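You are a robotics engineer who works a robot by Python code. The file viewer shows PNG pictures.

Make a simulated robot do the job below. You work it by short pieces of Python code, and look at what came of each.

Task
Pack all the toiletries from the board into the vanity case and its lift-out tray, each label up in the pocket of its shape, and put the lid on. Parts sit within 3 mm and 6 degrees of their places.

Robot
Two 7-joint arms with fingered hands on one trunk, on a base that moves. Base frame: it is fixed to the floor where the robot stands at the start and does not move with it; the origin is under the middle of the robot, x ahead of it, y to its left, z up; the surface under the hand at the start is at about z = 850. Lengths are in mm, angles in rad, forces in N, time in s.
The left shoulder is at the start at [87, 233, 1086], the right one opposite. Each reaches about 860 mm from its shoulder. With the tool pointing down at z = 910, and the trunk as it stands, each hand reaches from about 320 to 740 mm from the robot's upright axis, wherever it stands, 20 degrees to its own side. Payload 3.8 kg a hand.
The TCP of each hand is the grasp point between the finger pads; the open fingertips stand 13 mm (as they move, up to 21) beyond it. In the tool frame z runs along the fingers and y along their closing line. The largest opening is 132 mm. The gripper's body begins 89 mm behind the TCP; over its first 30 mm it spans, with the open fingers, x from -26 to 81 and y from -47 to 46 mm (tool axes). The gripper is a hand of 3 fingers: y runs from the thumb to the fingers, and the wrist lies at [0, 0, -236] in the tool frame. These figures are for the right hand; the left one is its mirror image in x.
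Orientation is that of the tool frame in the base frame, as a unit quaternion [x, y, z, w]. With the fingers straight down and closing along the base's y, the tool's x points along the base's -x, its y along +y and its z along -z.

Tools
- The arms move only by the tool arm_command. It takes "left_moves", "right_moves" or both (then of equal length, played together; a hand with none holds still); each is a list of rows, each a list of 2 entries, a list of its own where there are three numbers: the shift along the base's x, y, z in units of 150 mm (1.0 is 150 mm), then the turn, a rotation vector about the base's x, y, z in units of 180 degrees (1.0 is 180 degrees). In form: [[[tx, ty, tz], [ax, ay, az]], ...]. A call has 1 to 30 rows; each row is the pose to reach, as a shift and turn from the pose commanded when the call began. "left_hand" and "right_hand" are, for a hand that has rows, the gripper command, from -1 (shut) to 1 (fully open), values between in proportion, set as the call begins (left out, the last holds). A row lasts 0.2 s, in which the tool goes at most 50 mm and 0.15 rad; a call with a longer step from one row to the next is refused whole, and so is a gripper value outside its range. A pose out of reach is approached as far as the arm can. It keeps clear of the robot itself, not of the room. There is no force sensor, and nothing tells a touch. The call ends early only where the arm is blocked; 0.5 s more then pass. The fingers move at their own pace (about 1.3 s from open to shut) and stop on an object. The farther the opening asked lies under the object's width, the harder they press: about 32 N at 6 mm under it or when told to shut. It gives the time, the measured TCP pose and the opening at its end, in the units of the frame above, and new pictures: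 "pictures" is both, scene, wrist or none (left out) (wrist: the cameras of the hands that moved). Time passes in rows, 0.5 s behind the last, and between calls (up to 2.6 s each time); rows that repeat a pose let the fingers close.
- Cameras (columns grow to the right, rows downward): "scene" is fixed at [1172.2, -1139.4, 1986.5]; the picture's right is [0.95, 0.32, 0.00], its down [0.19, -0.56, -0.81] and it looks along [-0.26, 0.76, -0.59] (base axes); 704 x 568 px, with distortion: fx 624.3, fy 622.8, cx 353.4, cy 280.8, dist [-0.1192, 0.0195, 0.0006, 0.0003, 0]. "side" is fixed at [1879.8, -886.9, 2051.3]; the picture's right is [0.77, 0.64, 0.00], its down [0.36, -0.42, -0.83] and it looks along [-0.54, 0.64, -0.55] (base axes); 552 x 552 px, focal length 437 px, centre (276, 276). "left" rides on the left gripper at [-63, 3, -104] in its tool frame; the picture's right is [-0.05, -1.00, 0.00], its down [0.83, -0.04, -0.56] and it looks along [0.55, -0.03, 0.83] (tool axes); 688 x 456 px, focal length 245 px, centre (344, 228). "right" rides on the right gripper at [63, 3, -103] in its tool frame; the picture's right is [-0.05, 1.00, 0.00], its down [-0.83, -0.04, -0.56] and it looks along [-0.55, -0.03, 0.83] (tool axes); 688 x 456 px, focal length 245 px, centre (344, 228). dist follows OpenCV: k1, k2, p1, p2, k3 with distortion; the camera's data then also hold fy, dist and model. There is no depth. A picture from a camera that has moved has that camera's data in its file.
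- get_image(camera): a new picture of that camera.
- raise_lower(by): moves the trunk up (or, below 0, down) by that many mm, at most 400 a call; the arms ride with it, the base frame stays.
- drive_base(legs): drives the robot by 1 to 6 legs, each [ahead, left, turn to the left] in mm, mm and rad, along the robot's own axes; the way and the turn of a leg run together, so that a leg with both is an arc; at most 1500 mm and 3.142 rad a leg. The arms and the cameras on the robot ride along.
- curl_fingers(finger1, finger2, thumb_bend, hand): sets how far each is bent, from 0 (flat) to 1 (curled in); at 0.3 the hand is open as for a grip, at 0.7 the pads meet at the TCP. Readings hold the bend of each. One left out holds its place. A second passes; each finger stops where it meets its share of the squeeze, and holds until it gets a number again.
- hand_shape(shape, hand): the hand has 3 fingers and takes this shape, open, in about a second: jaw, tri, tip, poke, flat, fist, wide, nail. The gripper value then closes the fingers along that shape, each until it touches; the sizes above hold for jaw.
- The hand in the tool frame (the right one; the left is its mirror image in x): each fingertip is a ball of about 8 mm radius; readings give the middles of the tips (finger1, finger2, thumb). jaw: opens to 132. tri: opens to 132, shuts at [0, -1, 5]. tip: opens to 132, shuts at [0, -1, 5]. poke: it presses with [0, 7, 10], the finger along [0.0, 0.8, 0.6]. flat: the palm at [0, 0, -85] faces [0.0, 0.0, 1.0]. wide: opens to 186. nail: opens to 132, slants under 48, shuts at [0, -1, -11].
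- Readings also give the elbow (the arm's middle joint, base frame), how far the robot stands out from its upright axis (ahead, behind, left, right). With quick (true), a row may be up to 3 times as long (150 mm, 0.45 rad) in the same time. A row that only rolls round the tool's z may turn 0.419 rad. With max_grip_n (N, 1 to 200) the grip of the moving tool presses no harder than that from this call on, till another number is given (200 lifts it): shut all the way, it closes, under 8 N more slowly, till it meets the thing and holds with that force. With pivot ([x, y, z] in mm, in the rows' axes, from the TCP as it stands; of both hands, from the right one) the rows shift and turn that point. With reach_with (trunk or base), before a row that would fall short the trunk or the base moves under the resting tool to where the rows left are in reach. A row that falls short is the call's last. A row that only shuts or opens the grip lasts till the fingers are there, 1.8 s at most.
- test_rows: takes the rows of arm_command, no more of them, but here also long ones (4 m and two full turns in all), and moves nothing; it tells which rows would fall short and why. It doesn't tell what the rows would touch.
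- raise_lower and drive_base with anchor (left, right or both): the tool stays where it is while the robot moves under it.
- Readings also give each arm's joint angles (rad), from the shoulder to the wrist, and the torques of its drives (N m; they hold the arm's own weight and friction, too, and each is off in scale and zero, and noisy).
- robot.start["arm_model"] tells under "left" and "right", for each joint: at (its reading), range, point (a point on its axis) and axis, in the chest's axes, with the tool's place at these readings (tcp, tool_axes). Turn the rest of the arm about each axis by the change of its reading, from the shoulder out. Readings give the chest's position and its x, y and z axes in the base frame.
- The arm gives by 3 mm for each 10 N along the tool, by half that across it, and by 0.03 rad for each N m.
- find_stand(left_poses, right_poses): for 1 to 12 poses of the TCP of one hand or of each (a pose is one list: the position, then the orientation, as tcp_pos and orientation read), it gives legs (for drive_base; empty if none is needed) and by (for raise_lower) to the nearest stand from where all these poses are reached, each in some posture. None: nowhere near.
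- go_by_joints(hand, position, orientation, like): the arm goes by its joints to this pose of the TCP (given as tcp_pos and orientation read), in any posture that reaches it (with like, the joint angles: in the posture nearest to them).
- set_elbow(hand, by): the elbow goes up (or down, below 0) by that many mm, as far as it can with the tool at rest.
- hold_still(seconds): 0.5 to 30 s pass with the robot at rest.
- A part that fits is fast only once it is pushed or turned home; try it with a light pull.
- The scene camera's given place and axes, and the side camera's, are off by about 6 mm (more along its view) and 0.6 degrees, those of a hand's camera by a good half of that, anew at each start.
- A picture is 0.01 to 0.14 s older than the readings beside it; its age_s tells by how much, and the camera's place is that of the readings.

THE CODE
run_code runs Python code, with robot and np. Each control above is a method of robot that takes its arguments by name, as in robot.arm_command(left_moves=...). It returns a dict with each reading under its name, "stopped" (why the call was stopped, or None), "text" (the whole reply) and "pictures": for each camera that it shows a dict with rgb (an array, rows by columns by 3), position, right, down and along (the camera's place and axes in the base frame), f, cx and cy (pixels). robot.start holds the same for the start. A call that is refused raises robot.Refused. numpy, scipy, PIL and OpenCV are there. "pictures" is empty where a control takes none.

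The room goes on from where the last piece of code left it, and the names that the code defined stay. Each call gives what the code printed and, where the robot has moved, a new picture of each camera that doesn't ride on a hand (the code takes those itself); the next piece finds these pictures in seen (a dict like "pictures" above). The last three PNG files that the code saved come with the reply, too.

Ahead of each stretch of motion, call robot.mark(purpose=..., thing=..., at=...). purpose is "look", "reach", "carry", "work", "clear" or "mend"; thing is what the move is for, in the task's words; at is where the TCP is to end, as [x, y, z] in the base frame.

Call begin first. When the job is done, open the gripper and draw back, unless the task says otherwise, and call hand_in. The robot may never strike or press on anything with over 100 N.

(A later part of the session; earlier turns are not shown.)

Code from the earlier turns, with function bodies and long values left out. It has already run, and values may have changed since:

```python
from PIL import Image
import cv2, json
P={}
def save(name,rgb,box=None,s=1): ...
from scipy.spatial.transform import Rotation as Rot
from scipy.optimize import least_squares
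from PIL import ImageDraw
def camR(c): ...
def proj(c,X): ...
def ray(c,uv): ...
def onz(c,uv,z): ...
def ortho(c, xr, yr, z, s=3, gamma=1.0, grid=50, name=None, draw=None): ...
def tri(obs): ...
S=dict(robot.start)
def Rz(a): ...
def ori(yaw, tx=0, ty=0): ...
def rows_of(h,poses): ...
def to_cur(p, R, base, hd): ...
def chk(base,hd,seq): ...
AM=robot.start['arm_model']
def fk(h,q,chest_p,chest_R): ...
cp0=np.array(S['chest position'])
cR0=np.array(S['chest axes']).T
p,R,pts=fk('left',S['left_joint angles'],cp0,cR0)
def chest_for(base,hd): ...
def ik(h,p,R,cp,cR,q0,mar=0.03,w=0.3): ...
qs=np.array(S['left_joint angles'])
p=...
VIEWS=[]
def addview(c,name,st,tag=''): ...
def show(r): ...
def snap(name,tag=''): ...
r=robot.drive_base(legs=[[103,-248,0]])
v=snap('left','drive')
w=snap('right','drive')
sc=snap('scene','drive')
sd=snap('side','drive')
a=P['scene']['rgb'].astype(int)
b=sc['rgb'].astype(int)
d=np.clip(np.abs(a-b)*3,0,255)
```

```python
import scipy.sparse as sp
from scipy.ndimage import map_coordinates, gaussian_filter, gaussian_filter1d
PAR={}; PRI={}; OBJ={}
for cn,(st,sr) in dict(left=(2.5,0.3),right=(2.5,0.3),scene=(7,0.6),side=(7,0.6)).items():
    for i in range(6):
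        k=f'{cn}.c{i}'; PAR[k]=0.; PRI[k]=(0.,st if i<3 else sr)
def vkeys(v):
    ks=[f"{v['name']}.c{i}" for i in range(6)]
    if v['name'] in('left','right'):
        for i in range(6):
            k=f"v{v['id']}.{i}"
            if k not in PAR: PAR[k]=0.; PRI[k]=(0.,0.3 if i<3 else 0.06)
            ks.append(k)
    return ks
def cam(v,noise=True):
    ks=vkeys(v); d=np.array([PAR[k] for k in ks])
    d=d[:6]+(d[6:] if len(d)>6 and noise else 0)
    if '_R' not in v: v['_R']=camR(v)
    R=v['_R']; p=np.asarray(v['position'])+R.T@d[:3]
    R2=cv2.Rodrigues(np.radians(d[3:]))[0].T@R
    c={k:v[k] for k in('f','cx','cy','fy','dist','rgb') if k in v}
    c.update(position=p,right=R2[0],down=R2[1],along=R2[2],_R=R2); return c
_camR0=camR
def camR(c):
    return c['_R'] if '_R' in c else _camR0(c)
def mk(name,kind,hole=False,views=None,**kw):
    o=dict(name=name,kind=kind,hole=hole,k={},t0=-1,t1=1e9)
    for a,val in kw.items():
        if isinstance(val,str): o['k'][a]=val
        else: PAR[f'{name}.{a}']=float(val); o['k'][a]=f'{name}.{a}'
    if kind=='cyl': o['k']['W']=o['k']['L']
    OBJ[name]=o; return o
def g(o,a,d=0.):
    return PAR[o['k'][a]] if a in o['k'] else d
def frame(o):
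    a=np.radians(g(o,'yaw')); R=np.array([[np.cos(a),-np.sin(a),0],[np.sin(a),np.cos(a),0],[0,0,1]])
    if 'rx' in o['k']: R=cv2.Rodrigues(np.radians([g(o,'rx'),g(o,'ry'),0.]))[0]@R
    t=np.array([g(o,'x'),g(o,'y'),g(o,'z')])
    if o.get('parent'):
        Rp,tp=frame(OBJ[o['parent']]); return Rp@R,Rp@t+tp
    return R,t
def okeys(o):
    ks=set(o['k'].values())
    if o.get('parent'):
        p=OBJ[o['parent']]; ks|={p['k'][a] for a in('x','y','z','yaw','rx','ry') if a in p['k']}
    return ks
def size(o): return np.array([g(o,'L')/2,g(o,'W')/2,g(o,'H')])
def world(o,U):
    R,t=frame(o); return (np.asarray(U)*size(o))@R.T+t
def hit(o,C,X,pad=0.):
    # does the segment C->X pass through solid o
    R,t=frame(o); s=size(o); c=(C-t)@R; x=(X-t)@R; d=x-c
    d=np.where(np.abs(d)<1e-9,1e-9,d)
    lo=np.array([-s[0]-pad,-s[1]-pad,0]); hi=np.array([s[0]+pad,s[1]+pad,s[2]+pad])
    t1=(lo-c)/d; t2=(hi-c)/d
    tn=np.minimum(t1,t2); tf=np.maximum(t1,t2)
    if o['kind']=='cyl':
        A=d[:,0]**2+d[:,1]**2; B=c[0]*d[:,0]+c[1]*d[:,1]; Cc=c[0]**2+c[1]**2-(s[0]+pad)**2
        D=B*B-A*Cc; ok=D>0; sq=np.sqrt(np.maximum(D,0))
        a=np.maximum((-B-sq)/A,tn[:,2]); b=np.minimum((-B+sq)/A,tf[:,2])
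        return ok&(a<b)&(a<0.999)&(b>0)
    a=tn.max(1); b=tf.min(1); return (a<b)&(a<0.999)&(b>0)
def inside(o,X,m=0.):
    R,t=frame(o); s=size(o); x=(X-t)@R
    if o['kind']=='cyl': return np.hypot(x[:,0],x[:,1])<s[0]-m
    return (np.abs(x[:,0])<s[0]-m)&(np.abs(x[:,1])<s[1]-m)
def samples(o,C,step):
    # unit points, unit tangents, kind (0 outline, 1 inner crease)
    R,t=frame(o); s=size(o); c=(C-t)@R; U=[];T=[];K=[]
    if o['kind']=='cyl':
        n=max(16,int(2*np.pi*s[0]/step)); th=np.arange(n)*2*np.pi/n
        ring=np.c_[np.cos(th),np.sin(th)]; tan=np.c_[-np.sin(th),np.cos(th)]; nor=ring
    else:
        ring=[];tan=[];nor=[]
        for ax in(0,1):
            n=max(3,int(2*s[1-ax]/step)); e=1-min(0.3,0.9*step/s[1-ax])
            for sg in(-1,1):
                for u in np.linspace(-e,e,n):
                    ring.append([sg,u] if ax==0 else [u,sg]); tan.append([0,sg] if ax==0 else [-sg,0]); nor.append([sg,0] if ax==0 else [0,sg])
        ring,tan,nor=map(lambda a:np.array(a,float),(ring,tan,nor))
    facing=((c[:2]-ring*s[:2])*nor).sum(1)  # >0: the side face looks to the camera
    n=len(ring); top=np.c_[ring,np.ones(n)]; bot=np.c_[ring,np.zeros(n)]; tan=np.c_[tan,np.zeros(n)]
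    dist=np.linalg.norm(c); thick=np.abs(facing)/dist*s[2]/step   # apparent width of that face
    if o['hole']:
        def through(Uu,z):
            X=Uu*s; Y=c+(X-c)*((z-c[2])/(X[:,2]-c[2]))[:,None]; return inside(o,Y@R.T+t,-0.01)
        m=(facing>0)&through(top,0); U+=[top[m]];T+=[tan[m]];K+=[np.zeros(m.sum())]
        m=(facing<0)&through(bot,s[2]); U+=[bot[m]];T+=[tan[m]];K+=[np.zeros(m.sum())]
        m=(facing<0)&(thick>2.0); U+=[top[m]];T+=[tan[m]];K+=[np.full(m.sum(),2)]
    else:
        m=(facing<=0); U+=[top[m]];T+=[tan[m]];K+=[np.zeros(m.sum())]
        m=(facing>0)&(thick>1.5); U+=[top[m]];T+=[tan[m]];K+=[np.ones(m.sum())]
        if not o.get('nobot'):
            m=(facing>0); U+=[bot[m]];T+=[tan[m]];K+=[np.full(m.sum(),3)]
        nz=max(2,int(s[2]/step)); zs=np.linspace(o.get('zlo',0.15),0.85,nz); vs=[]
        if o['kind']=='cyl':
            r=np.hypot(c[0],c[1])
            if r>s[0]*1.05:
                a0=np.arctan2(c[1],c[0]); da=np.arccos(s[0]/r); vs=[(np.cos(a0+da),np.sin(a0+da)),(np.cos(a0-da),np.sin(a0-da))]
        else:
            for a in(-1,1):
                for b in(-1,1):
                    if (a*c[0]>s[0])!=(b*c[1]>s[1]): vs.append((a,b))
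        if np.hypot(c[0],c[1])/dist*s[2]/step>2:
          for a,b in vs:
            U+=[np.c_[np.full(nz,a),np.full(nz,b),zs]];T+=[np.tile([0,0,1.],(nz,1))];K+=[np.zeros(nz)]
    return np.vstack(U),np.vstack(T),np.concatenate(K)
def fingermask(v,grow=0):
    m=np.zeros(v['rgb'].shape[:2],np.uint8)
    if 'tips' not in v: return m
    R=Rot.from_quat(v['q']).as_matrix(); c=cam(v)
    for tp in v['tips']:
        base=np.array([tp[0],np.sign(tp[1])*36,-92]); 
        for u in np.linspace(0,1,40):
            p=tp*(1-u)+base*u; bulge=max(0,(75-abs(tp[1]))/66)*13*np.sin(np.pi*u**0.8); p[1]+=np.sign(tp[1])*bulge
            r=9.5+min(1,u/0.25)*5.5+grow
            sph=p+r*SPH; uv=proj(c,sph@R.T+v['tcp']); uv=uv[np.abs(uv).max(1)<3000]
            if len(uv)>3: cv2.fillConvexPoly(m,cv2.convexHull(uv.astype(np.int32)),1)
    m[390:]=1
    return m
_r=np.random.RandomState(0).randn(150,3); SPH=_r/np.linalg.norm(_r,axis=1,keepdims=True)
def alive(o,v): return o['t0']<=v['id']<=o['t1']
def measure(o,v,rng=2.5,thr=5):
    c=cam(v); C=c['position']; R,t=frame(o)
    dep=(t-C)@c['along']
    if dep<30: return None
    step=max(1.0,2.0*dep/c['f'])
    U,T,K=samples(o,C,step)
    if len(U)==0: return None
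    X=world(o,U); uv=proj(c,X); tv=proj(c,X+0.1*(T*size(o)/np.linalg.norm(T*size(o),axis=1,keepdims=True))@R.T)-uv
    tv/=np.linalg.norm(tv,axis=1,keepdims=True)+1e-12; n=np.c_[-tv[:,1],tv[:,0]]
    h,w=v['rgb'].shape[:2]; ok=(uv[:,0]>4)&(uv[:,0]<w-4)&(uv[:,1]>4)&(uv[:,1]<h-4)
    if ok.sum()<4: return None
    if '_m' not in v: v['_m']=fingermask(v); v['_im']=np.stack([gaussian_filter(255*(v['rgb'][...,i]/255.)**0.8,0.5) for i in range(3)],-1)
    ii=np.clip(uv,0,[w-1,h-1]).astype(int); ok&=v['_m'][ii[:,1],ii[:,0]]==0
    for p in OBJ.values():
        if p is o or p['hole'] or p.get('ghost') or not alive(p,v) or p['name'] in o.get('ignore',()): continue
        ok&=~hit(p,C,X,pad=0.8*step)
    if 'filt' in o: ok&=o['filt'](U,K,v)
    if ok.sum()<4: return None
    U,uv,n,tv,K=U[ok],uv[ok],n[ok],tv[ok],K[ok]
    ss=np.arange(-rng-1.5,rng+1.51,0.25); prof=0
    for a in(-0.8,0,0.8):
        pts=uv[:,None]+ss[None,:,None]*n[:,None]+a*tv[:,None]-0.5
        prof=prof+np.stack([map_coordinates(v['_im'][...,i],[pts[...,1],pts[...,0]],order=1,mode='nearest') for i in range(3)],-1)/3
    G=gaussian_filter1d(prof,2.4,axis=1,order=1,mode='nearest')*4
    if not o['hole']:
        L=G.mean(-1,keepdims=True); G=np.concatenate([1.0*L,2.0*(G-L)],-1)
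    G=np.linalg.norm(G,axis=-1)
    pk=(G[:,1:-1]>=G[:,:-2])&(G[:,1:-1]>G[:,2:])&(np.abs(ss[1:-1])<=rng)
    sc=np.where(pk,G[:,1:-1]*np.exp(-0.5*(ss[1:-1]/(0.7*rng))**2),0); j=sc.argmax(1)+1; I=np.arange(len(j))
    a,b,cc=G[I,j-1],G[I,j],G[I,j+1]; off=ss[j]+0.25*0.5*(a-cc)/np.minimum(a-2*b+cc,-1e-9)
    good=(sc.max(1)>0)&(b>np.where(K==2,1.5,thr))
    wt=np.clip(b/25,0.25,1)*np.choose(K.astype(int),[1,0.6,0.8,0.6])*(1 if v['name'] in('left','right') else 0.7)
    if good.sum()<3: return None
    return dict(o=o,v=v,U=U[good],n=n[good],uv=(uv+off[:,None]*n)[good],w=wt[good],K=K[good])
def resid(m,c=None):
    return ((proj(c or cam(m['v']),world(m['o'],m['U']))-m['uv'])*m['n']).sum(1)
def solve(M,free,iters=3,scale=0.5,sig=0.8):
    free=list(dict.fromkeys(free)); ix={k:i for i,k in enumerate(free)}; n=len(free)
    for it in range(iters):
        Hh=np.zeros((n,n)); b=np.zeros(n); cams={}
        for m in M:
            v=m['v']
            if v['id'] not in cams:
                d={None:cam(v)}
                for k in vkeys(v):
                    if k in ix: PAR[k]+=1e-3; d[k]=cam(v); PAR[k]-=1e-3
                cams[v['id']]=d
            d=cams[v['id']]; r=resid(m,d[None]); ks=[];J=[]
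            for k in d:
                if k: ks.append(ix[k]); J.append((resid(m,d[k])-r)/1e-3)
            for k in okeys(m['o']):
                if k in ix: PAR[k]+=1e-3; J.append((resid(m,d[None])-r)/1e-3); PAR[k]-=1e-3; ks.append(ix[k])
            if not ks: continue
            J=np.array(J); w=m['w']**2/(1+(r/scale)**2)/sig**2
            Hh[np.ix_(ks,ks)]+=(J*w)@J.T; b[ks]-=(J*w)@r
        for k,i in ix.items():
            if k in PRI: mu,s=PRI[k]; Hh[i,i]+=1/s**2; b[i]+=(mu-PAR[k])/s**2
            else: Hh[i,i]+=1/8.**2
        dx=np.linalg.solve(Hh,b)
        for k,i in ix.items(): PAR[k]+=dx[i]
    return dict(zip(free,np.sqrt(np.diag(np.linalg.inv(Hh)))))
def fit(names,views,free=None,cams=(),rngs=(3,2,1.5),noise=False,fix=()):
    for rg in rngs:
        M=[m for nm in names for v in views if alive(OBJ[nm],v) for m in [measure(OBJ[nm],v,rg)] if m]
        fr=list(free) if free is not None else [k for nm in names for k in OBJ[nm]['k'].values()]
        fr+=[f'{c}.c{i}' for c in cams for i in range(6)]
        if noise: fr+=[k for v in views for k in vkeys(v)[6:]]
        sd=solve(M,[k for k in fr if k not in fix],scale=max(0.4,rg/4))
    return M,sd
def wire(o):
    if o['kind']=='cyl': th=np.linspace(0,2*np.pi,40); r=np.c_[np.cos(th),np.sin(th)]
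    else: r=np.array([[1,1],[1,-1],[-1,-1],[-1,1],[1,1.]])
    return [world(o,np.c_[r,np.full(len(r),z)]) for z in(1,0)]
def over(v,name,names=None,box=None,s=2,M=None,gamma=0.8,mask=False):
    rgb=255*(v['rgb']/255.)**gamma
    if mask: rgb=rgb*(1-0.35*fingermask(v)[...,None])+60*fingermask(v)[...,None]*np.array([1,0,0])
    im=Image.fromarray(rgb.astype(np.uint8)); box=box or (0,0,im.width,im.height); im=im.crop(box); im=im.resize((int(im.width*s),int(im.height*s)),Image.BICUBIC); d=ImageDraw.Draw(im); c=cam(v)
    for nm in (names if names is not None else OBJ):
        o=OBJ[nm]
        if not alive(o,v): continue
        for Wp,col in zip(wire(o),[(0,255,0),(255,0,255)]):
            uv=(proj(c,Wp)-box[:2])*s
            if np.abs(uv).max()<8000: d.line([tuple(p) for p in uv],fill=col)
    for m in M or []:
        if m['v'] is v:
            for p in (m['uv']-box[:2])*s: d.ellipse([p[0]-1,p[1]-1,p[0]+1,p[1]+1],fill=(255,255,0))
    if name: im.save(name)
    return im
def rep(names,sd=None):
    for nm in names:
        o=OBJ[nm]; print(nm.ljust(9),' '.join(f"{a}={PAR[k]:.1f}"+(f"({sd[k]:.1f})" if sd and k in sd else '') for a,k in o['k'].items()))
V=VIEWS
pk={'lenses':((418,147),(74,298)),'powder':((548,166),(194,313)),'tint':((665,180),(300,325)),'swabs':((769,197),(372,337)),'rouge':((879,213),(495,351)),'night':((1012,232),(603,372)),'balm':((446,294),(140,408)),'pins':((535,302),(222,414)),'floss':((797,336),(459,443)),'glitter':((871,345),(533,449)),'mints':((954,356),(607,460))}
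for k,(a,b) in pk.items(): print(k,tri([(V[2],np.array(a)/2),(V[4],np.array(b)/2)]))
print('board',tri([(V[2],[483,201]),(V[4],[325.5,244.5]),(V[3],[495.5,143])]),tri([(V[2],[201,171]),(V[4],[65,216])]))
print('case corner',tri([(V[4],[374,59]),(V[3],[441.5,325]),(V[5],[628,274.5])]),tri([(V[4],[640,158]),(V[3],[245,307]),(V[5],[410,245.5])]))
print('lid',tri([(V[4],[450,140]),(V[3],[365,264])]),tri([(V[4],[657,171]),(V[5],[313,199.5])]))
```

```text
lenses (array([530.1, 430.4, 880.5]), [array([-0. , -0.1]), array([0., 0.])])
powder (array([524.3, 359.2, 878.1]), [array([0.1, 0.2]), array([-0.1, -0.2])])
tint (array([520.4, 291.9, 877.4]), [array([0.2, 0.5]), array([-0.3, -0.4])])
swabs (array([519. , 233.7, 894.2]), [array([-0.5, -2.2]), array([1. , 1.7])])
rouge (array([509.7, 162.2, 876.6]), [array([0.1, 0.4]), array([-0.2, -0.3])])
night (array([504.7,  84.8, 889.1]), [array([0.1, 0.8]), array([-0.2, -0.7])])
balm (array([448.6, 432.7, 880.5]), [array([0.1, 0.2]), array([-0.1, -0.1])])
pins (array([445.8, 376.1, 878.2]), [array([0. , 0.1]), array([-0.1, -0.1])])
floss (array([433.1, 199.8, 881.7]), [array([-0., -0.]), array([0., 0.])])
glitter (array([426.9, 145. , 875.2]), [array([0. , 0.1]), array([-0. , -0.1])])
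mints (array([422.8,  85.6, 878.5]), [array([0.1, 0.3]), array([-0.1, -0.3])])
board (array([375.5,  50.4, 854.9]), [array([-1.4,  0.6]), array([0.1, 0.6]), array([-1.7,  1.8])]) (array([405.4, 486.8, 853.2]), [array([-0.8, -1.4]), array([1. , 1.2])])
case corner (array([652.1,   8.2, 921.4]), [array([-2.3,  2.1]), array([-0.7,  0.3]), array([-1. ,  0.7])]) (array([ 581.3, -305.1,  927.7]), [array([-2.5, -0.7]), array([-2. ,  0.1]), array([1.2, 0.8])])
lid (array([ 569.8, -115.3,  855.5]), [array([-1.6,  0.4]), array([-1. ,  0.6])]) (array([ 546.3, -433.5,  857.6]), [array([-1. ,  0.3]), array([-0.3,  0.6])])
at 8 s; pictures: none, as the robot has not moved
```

```python
PAR['zb']=853.; PRI['zb']=(853,3); PAR['zt']=850.; PRI['zt']=(850,3)
init={'lenses':('box',530,430.4,57,27,27),'powder':('cyl',524.3,359.2,58,0,25),'tint':('box',520,292,62,18,24),'swabs':('box',516,233.5,57,42,33),'rouge':('cyl',509.7,162.2,47,0,23),'night':('cyl',504.7,84.8,51,0,36),
'balm':('cyl',448.6,432.7,34,0,28),'pins':('box',445.8,376.1,44,23,25),'orange':('cyl',439,322,25,0,36),'brows':('box',436,262,33,33,24),'floss':('box',433,200,44,28,28),'glitter':('cyl',427,145,20,0,22),'mints':('cyl',422.8,85.6,39,0,25)}
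for k,(uv,L,W,H) in {'plasters':((629,189),66,33,24),'liner':((491,165),98,15,22),'soap':((325,145),72,48,30),'buffer':((158,118),71,21,28)}.items():
    p=onz(V[4],np.array(uv)/2,853+H); init[k]=('box',p[0],p[1],L,W,H)
init['shadows']=('box',638,415,84,52,23)
for k,(kind,x,y,L,W,H) in init.items():
    if kind=='box': mk(k,kind,x=x,y=y,z='zb',yaw=-3.8,L=L,W=W,H=H)
    else: mk(k,kind,x=x,y=y,z='zb',L=L,H=H)
ITEMS=list(init)
M,sd=fit(ITEMS,[V[2],V[4]],rngs=(4,3),fix=['zb','shadows.L','shadows.W','shadows.H','shadows.yaw'])
M,sd=fit(ITEMS,[V[0],V[2],V[3],V[4],V[5]],cams=['scene','right','left'],rngs=(4,3,2,1.5),noise=True)
rep(ITEMS,sd); print({k:round(v,2) for k,v in PAR.items() if '.c' in k})
over(V[2],'a.png',box=(180,0,590,210),s=3.6,M=M); over(V[4],'b.png',box=(0,0,370,260),s=4,M=M); over(V[0],'c.png',box=(230,230,390,340),s=9,M=M)
```

```text
lenses    x=528.7(1.5) y=430.3(1.5) z=855.7(1.7) yaw=-3.8(0.5) L=57.3(0.4) W=28.9(0.4) H=16.5(0.5)
powder    x=523.1(1.4) y=358.4(1.4) z=855.7(1.7) L=58.2(0.3) H=19.8(0.4) W=58.2(0.3)
tint      x=518.3(1.4) y=290.7(1.4) z=855.7(1.7) yaw=-3.8(0.5) L=61.8(0.4) W=15.1(0.4) H=19.1(0.4)
swabs     x=514.1(1.4) y=234.0(1.3) z=855.7(1.7) yaw=-4.3(0.5) L=56.5(0.3) W=41.3(0.5) H=28.7(0.4)
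rouge     x=508.6(1.4) y=161.9(1.3) z=855.7(1.7) L=46.8(0.3) H=17.3(0.5) W=46.8(0.3)
night     x=503.0(1.4) y=84.7(1.3) z=855.7(1.7) L=50.9(0.3) H=30.4(0.6) W=50.9(0.3)
balm      x=448.0(1.5) y=433.6(1.6) z=855.7(1.7) L=33.7(0.3) H=20.6(0.7) W=33.7(0.3)
pins      x=442.5(1.5) y=376.9(1.5) z=855.7(1.7) yaw=-3.5(1.1) L=41.4(0.7) W=21.9(0.6) H=15.6(0.7)
orange    x=439.9(1.4) y=321.7(1.4) z=855.7(1.7) L=25.5(0.4) H=27.1(1.6) W=25.5(0.4)
brows     x=430.1(1.4) y=260.7(1.4) z=855.7(1.7) yaw=-3.7(1.5) L=35.6(1.0) W=35.9(0.9) H=2.5(1.7)
floss     x=431.3(1.4) y=199.5(1.3) z=855.7(1.7) yaw=-3.9(0.8) L=42.7(0.4) W=26.7(0.5) H=22.9(0.5)
glitter   x=427.0(1.4) y=145.1(1.3) z=855.7(1.7) L=20.0(0.3) H=20.3(0.6) W=20.0(0.3)
mints     x=422.7(1.4) y=85.3(1.3) z=855.7(1.7) L=39.8(0.4) H=20.1(0.6) W=39.8(0.4)
plasters  x=612.9(1.4) y=68.8(1.3) z=855.7(1.7) yaw=-4.1(0.4) L=64.8(0.4) W=34.8(0.3) H=18.0(0.4)
liner     x=618.9(1.4) y=147.5(1.3) z=855.7(1.7) yaw=-4.3(0.3) L=96.7(0.6) W=16.7(0.4) H=16.5(0.6)
soap      x=625.6(1.4) y=233.8(1.4) z=855.7(1.7) yaw=-4.3(0.4) L=72.9(0.4) W=49.9(0.6) H=25.5(0.8)
buffer    x=634.3(1.4) y=321.5(1.5) z=855.7(1.7) yaw=-3.3(0.5) L=68.9(0.5) W=23.0(0.6) H=22.9(0.6)
shadows   x=638.1(1.5) y=415.4(1.7) z=855.7(1.7) yaw=-4.0(0.6) L=83.9(0.9) W=58.7(1.2) H=15.9(0.6)
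{'left.c0': np.float64(-1.31), 'left.c1': np.float64(-2.46), 'left.c2': np.float64(1.99), 'left.c3': np.float64(-0.15), 'left.c4': np.float64(0.13), 'left.c5': np.float64(0.22), 'right.c0': np.float64(-0.57), 'right.c1': np.float64(-0.25), 'right.c2': np.float64(-0.92), 'right.c3': np.float64(-0.14), 'right.c4': np.float64(-0.07), 'right.c5': np.float64(0.37), 'scene.c0': np.float64(-1.38), 'scene.c1': np.float64(0.82), 'scene.c2': np.float64(-7.72), 'scene.c3': np.float64(0.06), 'scene.c4': np.float64(-0.21), 'scene.c5': np.float64(-0.25), 'side.c0': 0.0, 'side.c1': 0.0, 'side.c2': 0.0, 'side.c3': 0.0, 'side.c4': 0.0, 'side.c5': 0.0}
at 8 s; pictures: a.png, b.png, c.png
```

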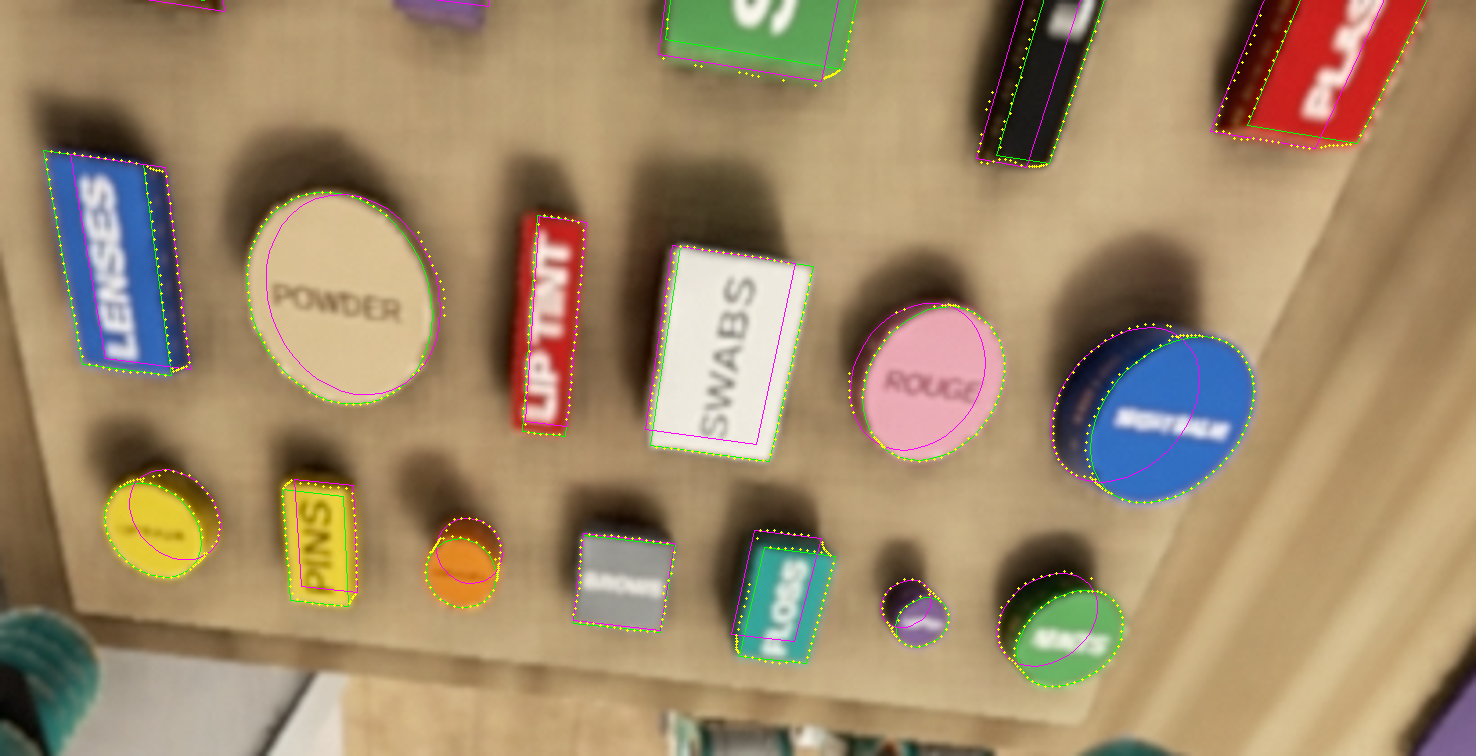

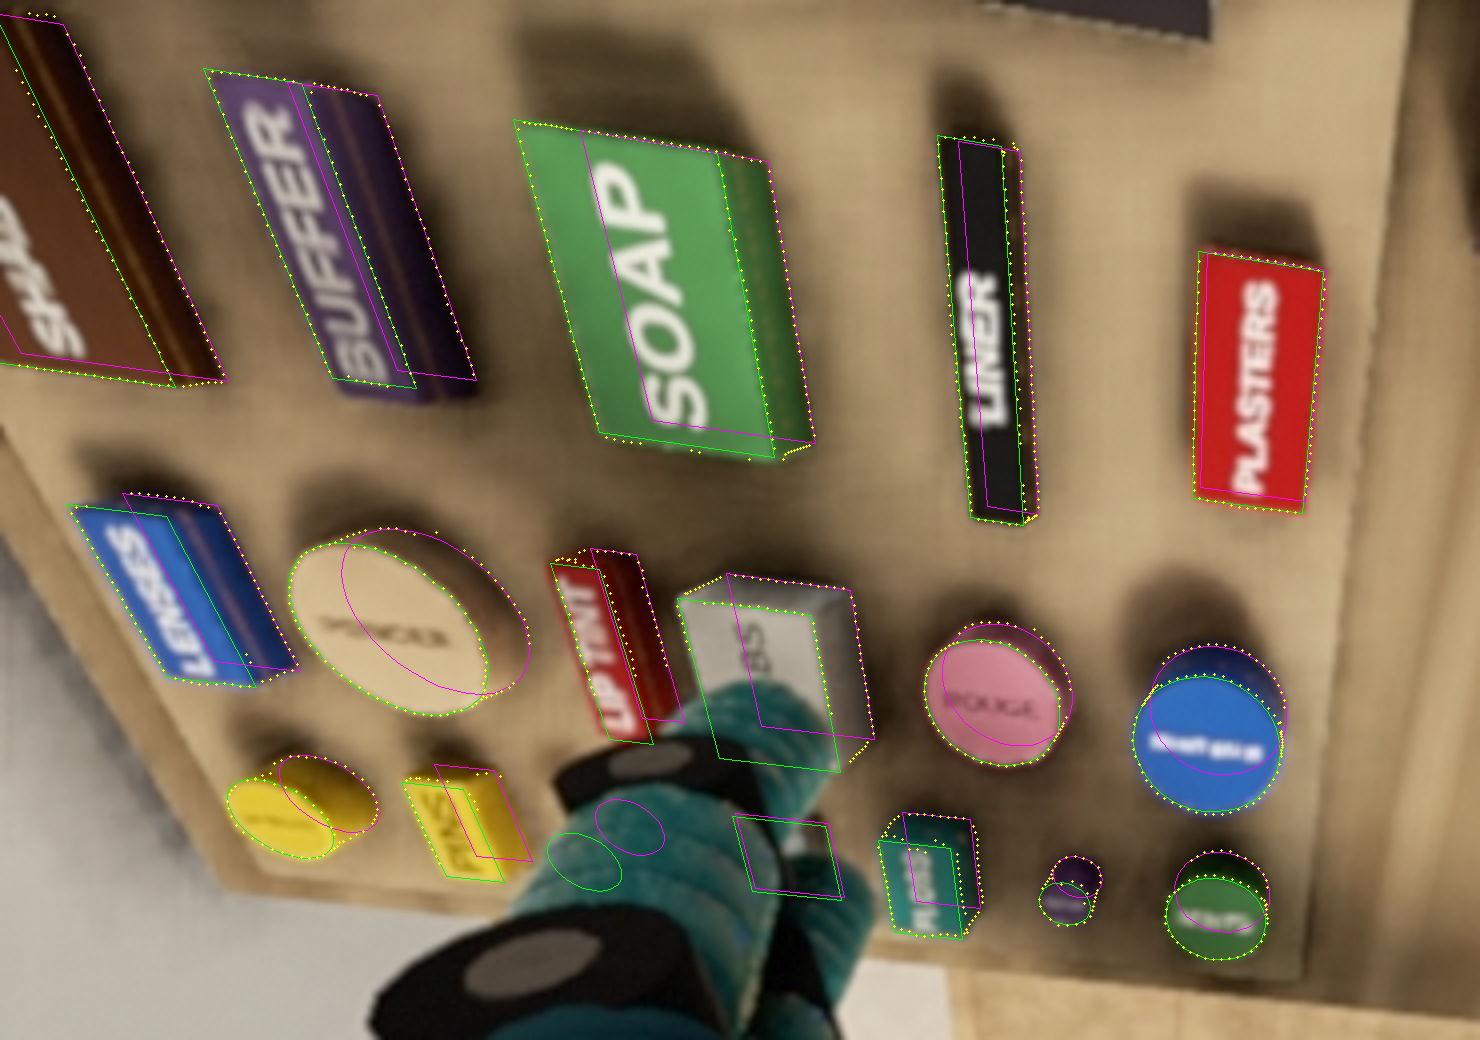

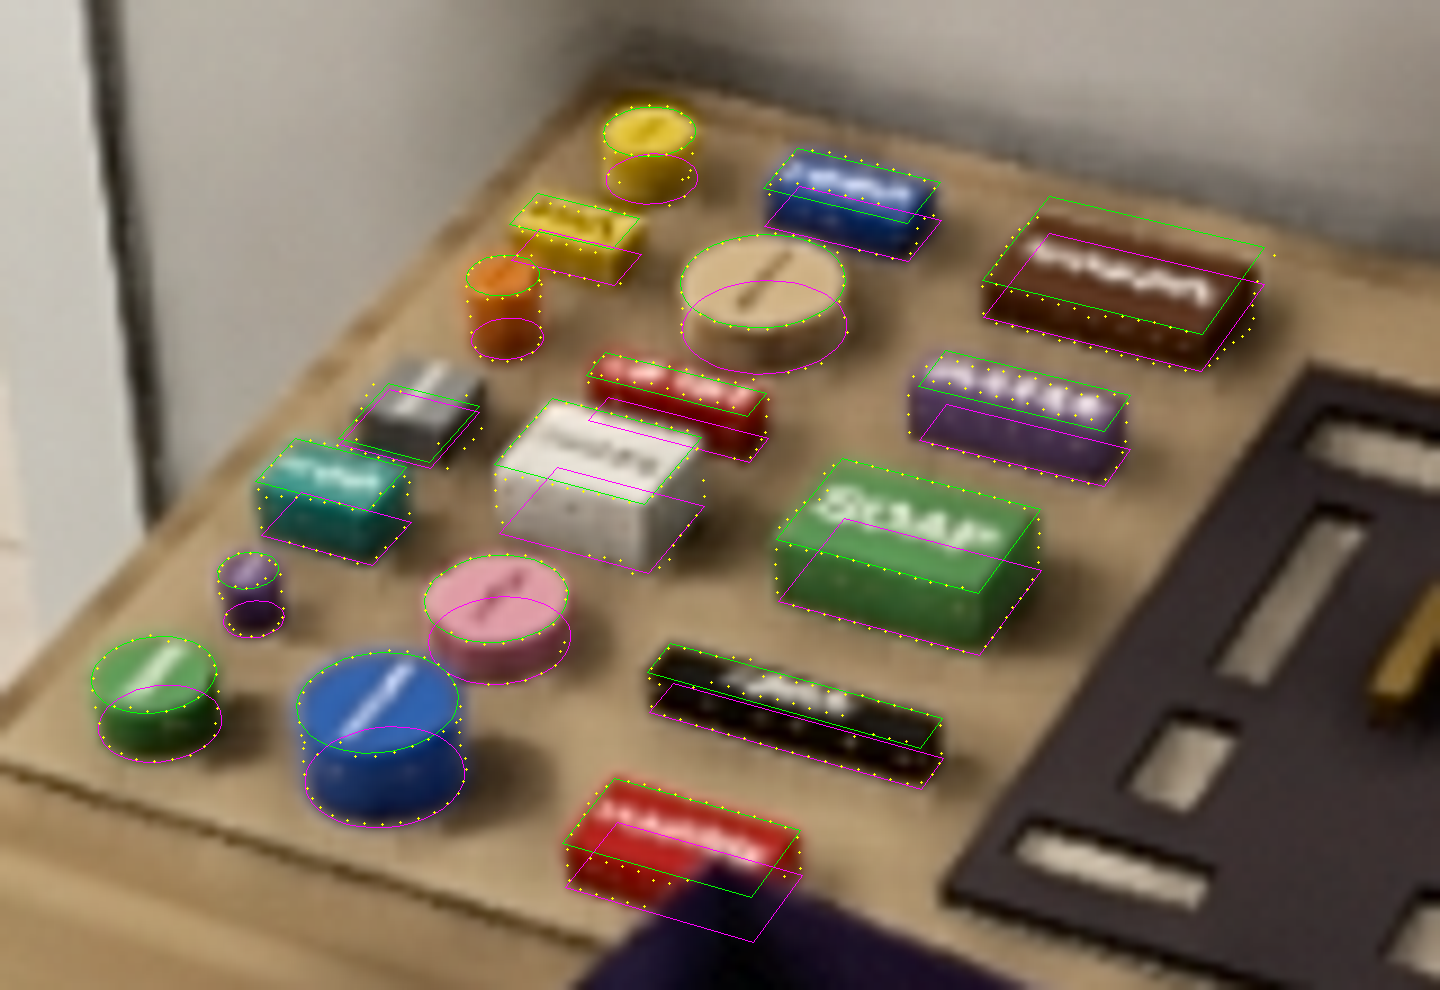

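```python
import inspect
def setp(nm,**kw):
    for a,val in kw.items(): PAR[OBJ[nm]['k'][a]]=float(val)
def measure(o,v,rng=2.5,thr=5):
    c=cam(v); C=c['position']; R,t=frame(o)
    dep=(t-C)@c['along']
    if dep<30: return None
    step=max(1.0,2.0*dep/c['f'])
    U,T,K=samples(o,C,step)
    if len(U)==0: return None
    X=world(o,U); uv=proj(c,X); tv=proj(c,X+0.1*(T*size(o)/np.linalg.norm(T*size(o),axis=1,keepdims=True))@R.T)-uv
    tv/=np.linalg.norm(tv,axis=1,keepdims=True)+1e-12; n=np.c_[-tv[:,1],tv[:,0]]
    ctr=proj(c,world(o,np.c_[0*U[:,:2],U[:,2]])); n*=np.sign(((uv-ctr)*n).sum(1)+1e-9)[:,None]   # outward
    h,w=v['rgb'].shape[:2]; ok=(uv[:,0]>4)&(uv[:,0]<w-4)&(uv[:,1]>4)&(uv[:,1]<h-4)
    if ok.sum()<4: return None
    if '_m' not in v: v['_m']=fingermask(v); v['_im']=np.stack([gaussian_filter(255*(v['rgb'][...,i]/255.)**0.8,0.5) for i in range(3)],-1)
    ii=np.clip(uv,0,[w-1,h-1]).astype(int); ok&=v['_m'][ii[:,1],ii[:,0]]==0
    for p in OBJ.values():
        if p is o or p['hole'] or p.get('ghost') or not alive(p,v) or p['name'] in o.get('ignore',()): continue
        ok&=~hit(p,C,X,pad=0.8*step)
    if 'filt' in o: ok&=o['filt'](U,K,v)
    if ok.sum()<4: return None
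    U,uv,n,tv,K=U[ok],uv[ok],n[ok],tv[ok],K[ok]
    ss=np.arange(-rng-2.5,rng+2.51,0.25); prof=0
    for a in(-0.8,0,0.8):
        pts=uv[:,None]+ss[None,:,None]*n[:,None]+a*tv[:,None]-0.5
        prof=prof+np.stack([map_coordinates(v['_im'][...,i],[pts[...,1],pts[...,0]],order=1,mode='nearest') for i in range(3)],-1)/3
    G=gaussian_filter1d(prof,2.4,axis=1,order=1,mode='nearest')*4
    L=G@np.array([0.3,0.59,0.11]); lum=prof@np.array([0.3,0.59,0.11])
    if o['hole']: G=np.maximum(-L,0)*1.7; G=np.where((K==2)[:,None],np.maximum(L,0)*1.7,G)
    else:
        G=np.sqrt(3*L**2+0.6*((G-L[...,None])**2).sum(-1))
        if o.get('white'):   # skip the edges of white lettering
            wh=prof.min(-1)/(prof.max(-1)+1)
            inn=np.roll(lum,6,1); G=G*np.where((L<0)&(np.roll(wh,6,1)>0.72)&(inn>170),0.1,1)
    pk=(G[:,1:-1]>=G[:,:-2])&(G[:,1:-1]>G[:,2:])&(np.abs(ss[1:-1])<=rng)
    sc=np.where(pk,np.sqrt(G[:,1:-1])*np.exp(-0.5*(ss[1:-1]/(0.8*rng))**2),0); j=sc.argmax(1)+1; I=np.arange(len(j))
    a,b,cc=G[I,j-1],G[I,j],G[I,j+1]; off=ss[j]+0.25*0.5*(a-cc)/np.minimum(a-2*b+cc,-1e-9)
    good=(sc.max(1)>0)&(b>np.where(K==2,2,thr))
    wt=np.clip(b/25,0.25,1)*np.choose(K.astype(int),[1,0.6,0.8,0.6])*(1 if v['name'] in('left','right') else 0.7)
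    if good.sum()<3: return None
    return dict(o=o,v=v,U=U[good],n=n[good],uv=(uv+off[:,None]*n)[good],w=wt[good],K=K[good])
for k in ['lenses','tint','floss','plasters','liner','soap','buffer','shadows']: OBJ[k]['white']=True
setp('tint',y=292,W=18,H=18); setp('brows',x=435,y=262,L=34,W=34,H=16); setp('pins',x=444.5,L=44,W=22,H=18); setp('buffer',x=631.5,L=74,W=22); setp('soap',x=624.5,L=74); setp('shadows',y=412,W=52,H=18); setp('lenses',W=27,H=20)
# case and pockets (case frame: x along the short side)
mk('case','box',x=716,y=-170,z='zt',yaw=-12,L=214,W=324,H=76); OBJ['case']['ghost']=True
PAR['zp']=6.; PAR['pd']=9.
def pocket(nm,par,kind,p,L,W=None,z='zp',H='pd'):
    R,t=frame(OBJ[par]); q=R.T@(np.array([p[0],p[1],0])-t)
    o=mk(nm,kind,hole=True,x=q[0],y=q[1],z=z,L=L,H=H,**({'W':W} if W else {})); o['parent']=par; return o
ortho(cam(V[4]),(540,780),(-340,40),862,3.8,0.55,name='a.png'); ortho(cam(V[6]),(540,880),(-380,60),862,3.2,0.55,name='b.png')
v=V[4]; c=cam(v); im=over(v,None,names=[],box=(130,150,560,270),s=3.4); d=ImageDraw.Draw(im); R=Rot.from_quat(v['q']).as_matrix()
for tp in v['tips']:
    X=R@tp+v['tcp']; dd=X-c['position']; D=np.linalg.norm(dd); dd/=D; a=np.cross(dd,[0,0,1]); a/=np.linalg.norm(a); b=np.cross(dd,a); th=np.linspace(0,6.283,50)
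    uv=(proj(c,X+8*(np.outer(np.cos(th),a)+np.outer(np.sin(th),b)))-[130,150])*3.4; d.line([tuple(p) for p in uv],fill=(255,0,0))
im.save('c.png')
```

```text
at 8 s; pictures: a.png, b.png, c.png
```

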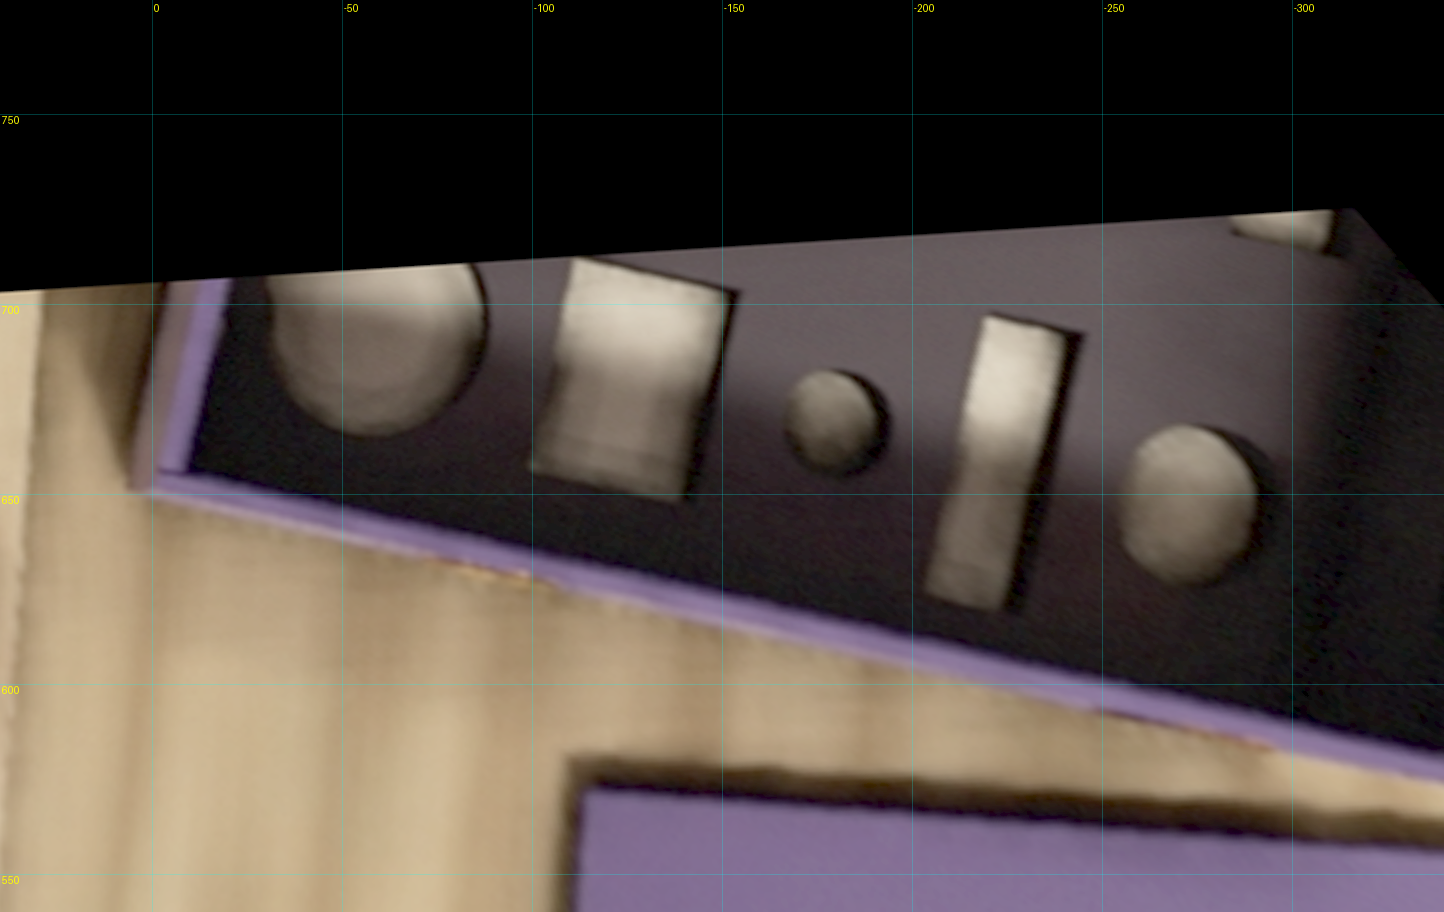

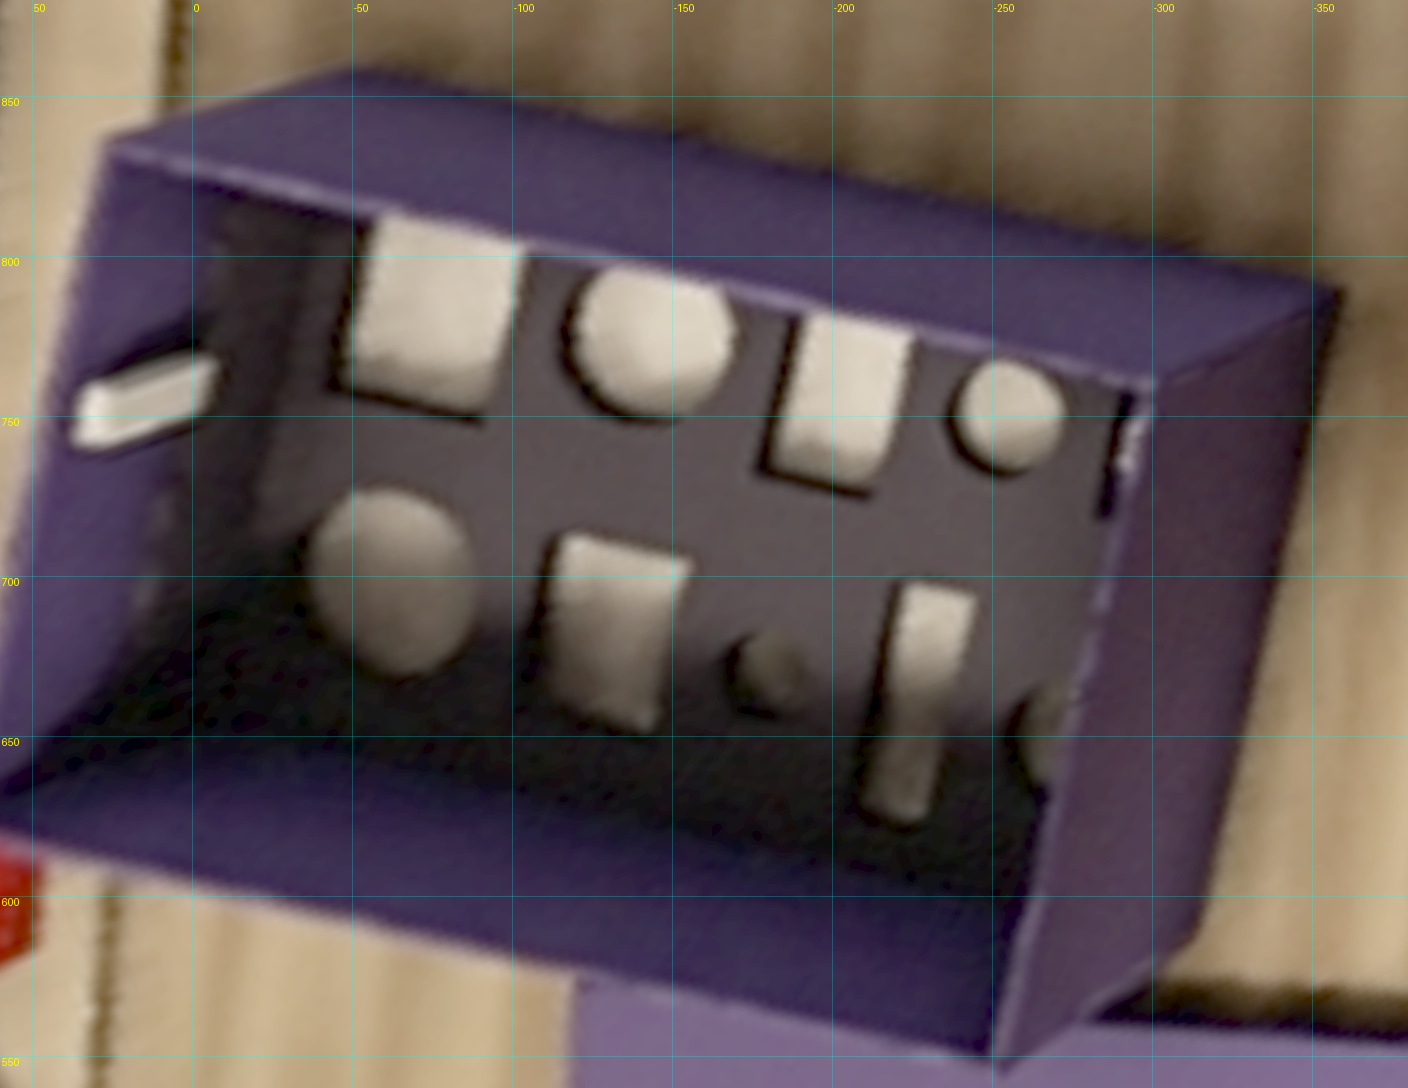

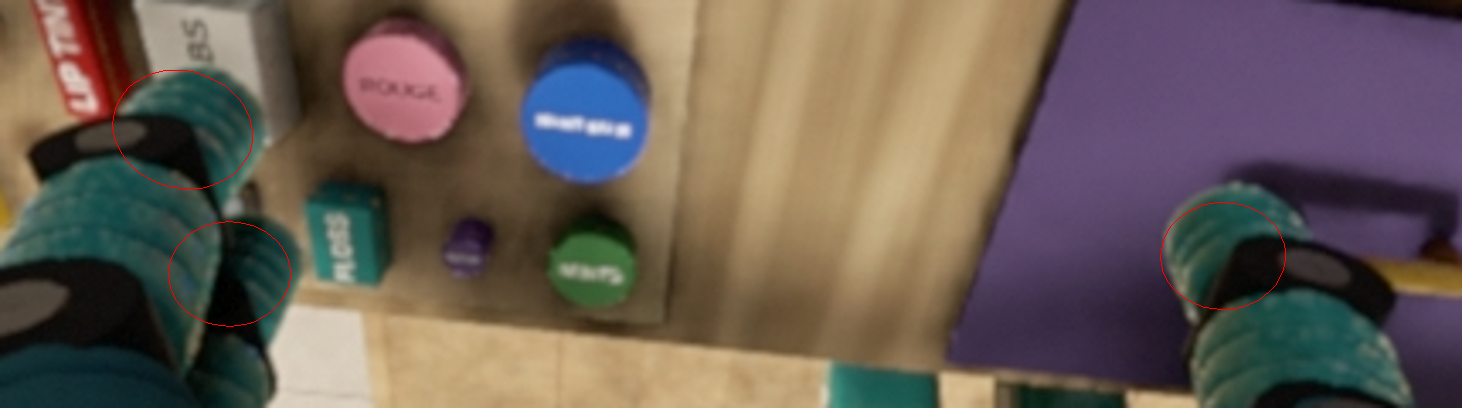

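```python
PAR['zp']=6.; PAR['pd']=8.
setp('case',x=718,y=-170,yaw=-12.3,L=212,W=322,H=74)
for nm,kind,p,L,W in [('c_powder','cyl',(696,-59),60,None),('c_swabs','box',(680,-126.5),58,43),('c_orange','cyl',(668.5,-180),28,None),('c_buffer','box',(657,-224.5),76,24),('c_mints','cyl',(647,-275),42,None),
   ('c_soap','box',(787,-76),76,51),('c_night','cyl',(775,-142),54,None),('c_plasters','box',(761,-201),67,37),('c_balm','cyl',(749,-254),36,None),('c_floss','box',(736,-302),45,29)]:
    pocket(nm,'case',kind,p,L,W)
CP=[k for k in OBJ if k.startswith('c_')]
def walls():
    L,W,H=g(OBJ['case'],'L'),g(OBJ['case'],'W'),g(OBJ['case'],'H'); th=PAR.get('wall',4.)
    for nm,x,y,l,w in [('w0',L/2-th/2,0,th,W),('w1',-L/2+th/2,0,th,W),('w2',0,W/2-th/2,L,th),('w3',0,-W/2+th/2,L,th)]:
        mk(nm,'box',x=x,y=y,z=0,L=l,W=w,H=H)['parent']='case'
walls(); OBJ['case']['ignore']=['w0','w1','w2','w3']
mk('tray','box',x=812,y=238,z='zb',yaw=-3.8,L=200,W=310,H=11); OBJ['tray']['ghost']=True
PAR['tzp']=3.; PAR['tpd']=8.
ortho(cam(V[6]),(690,940),(50,420),866,3.8,0.6,name='c.png')
M,sd=fit(['case']+CP,[V[3],V[4],V[5],V[6]],rngs=(4,3,2),fix=['zt','pd'])
walls()
M,sd=fit(ITEMS+['case']+CP,[V[0],V[2],V[3],V[4],V[5],V[6]],cams=['scene','right','left'],rngs=(2.5,2,1.5),noise=True)
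walls()
rep(ITEMS+['case']+CP,sd); print({k:round(float(v),2) for k,v in PAR.items() if '.c' in k})
over(V[4],'a.png',box=(350,0,688,200),s=4.2,M=M,gamma=0.6); over(V[6],'b.png',box=(220,320,390,470),s=7,M=M,gamma=0.6)
```

```text
lenses    x=529.6(1.4) y=429.6(1.5) z=855.8(1.4) yaw=-3.8(0.5) L=56.6(0.4) W=27.9(0.3) H=17.5(0.4)
powder    x=523.6(1.4) y=358.1(1.4) z=855.8(1.4) L=58.1(0.3) H=20.2(0.4) W=58.1(0.3)
tint      x=519.1(1.3) y=291.0(1.3) z=855.8(1.4) yaw=-4.0(0.5) L=61.7(0.4) W=15.7(0.3) H=19.2(0.4)
swabs     x=514.6(1.3) y=234.2(1.3) z=855.8(1.4) yaw=-4.2(0.5) L=56.2(0.3) W=41.7(0.4) H=28.7(0.4)
rouge     x=509.0(1.3) y=162.0(1.3) z=855.8(1.4) L=46.6(0.3) H=17.7(0.5) W=46.6(0.3)
night     x=503.8(1.3) y=85.1(1.3) z=855.8(1.4) L=50.8(0.3) H=31.0(0.5) W=50.8(0.3)
balm      x=448.8(1.4) y=432.7(1.5) z=855.8(1.4) L=34.1(0.3) H=22.2(0.7) W=34.1(0.3)
pins      x=444.2(1.4) y=376.6(1.5) z=855.8(1.4) yaw=-3.5(1.1) L=43.7(0.8) W=21.0(0.7) H=17.0(0.7)
orange    x=440.4(1.4) y=320.8(1.4) z=855.8(1.4) L=24.2(0.5) H=28.0(1.7) W=24.2(0.5)
brows     x=436.0(1.4) y=261.9(1.4) z=855.8(1.4) yaw=-5.3(1.6) L=34.6(0.8) W=33.8(0.7) H=16.4(0.6)
floss     x=431.9(1.3) y=200.1(1.3) z=855.8(1.4) yaw=-4.1(0.8) L=42.6(0.4) W=28.9(0.4) H=21.8(0.4)
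glitter   x=427.5(1.3) y=145.1(1.3) z=855.8(1.4) L=20.0(0.3) H=20.3(0.5) W=20.0(0.3)
mints     x=423.4(1.3) y=85.1(1.3) z=855.8(1.4) L=40.6(0.4) H=19.7(0.6) W=40.6(0.4)
plasters  x=613.7(1.3) y=68.8(1.3) z=855.8(1.4) yaw=-4.1(0.4) L=65.1(0.4) W=34.5(0.3) H=18.3(0.3)
liner     x=619.4(1.3) y=147.4(1.3) z=855.8(1.4) yaw=-4.3(0.3) L=96.9(0.5) W=16.3(0.3) H=17.1(0.6)
soap      x=625.3(1.3) y=233.7(1.4) z=855.8(1.4) yaw=-4.2(0.4) L=74.5(0.4) W=50.2(0.4) H=26.1(0.6)
buffer    x=632.4(1.4) y=321.6(1.4) z=855.8(1.4) yaw=-3.7(0.5) L=73.6(0.5) W=22.5(0.5) H=22.7(0.5)
shadows   x=638.9(1.4) y=415.6(1.6) z=855.8(1.4) yaw=-4.0(0.5) L=84.6(0.7) W=58.8(1.0) H=16.0(0.4)
case      x=718.5(1.4) y=-173.2(1.3) z=848.5(1.4) yaw=-12.8(0.1) L=210.1(0.6) W=320.4(0.6) H=79.0(0.5)
c_powder  x=-47.3(0.5) y=105.6(0.5) z=6.0(0.5) L=58.7(0.7) H=7.5(0.6) W=58.7(0.7)
c_swabs   x=-47.3(0.3) y=36.6(0.3) z=6.0(0.5) L=58.7(0.4) H=7.5(0.6) W=44.5(0.5)
c_orange  x=-45.5(0.6) y=-18.9(0.5) z=6.0(0.5) L=25.4(0.9) H=7.5(0.6) W=25.4(0.9)
c_buffer  x=-47.3(0.3) y=-63.0(0.2) z=6.0(0.5) L=76.9(0.5) H=7.5(0.6) W=26.4(0.6)
c_mints   x=-47.0(0.4) y=-115.4(0.4) z=6.0(0.5) L=42.7(0.7) H=7.5(0.6) W=42.7(0.7)
c_soap    x=47.7(0.7) y=112.6(0.4) z=6.0(0.5) L=76.0(1.5) H=7.5(0.6) W=52.3(0.8)
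c_night   x=47.9(0.6) y=43.4(0.5) z=6.0(0.5) L=53.6(1.0) H=7.5(0.6) W=53.6(1.0)
c_plasters x=47.9(0.6) y=-19.1(0.3) z=6.0(0.5) L=68.1(1.3) H=7.5(0.6) W=38.6(0.6)
c_balm    x=47.4(0.5) y=-72.0(0.5) z=6.0(0.5) L=35.5(0.9) H=7.5(0.6) W=35.5(0.9)
c_floss   x=48.4(0.6) y=-122.2(0.4) z=6.0(0.5) L=44.6(1.2) H=7.5(0.6) W=32.4(0.7)
{'left.c0': -1.3, 'left.c1': -3.19, 'left.c2': 1.75, 'left.c3': -0.21, 'left.c4': 0.12, 'left.c5': 0.24, 'right.c0': -0.47, 'right.c1': 0.05, 'right.c2': -1.63, 'right.c3': -0.22, 'right.c4': -0.14, 'right.c5': 0.35, 'scene.c0': -6.64, 'scene.c1': -1.38, 'scene.c2': -10.9, 'scene.c3': 0.01, 'scene.c4': -0.04, 'scene.c5': -0.3, 'side.c0': 0.0, 'side.c1': 0.0, 'side.c2': 0.0, 'side.c3': 0.0, 'side.c4': 0.0, 'side.c5': 0.0}
at 8 s; pictures: c.png, a.png, b.png
```

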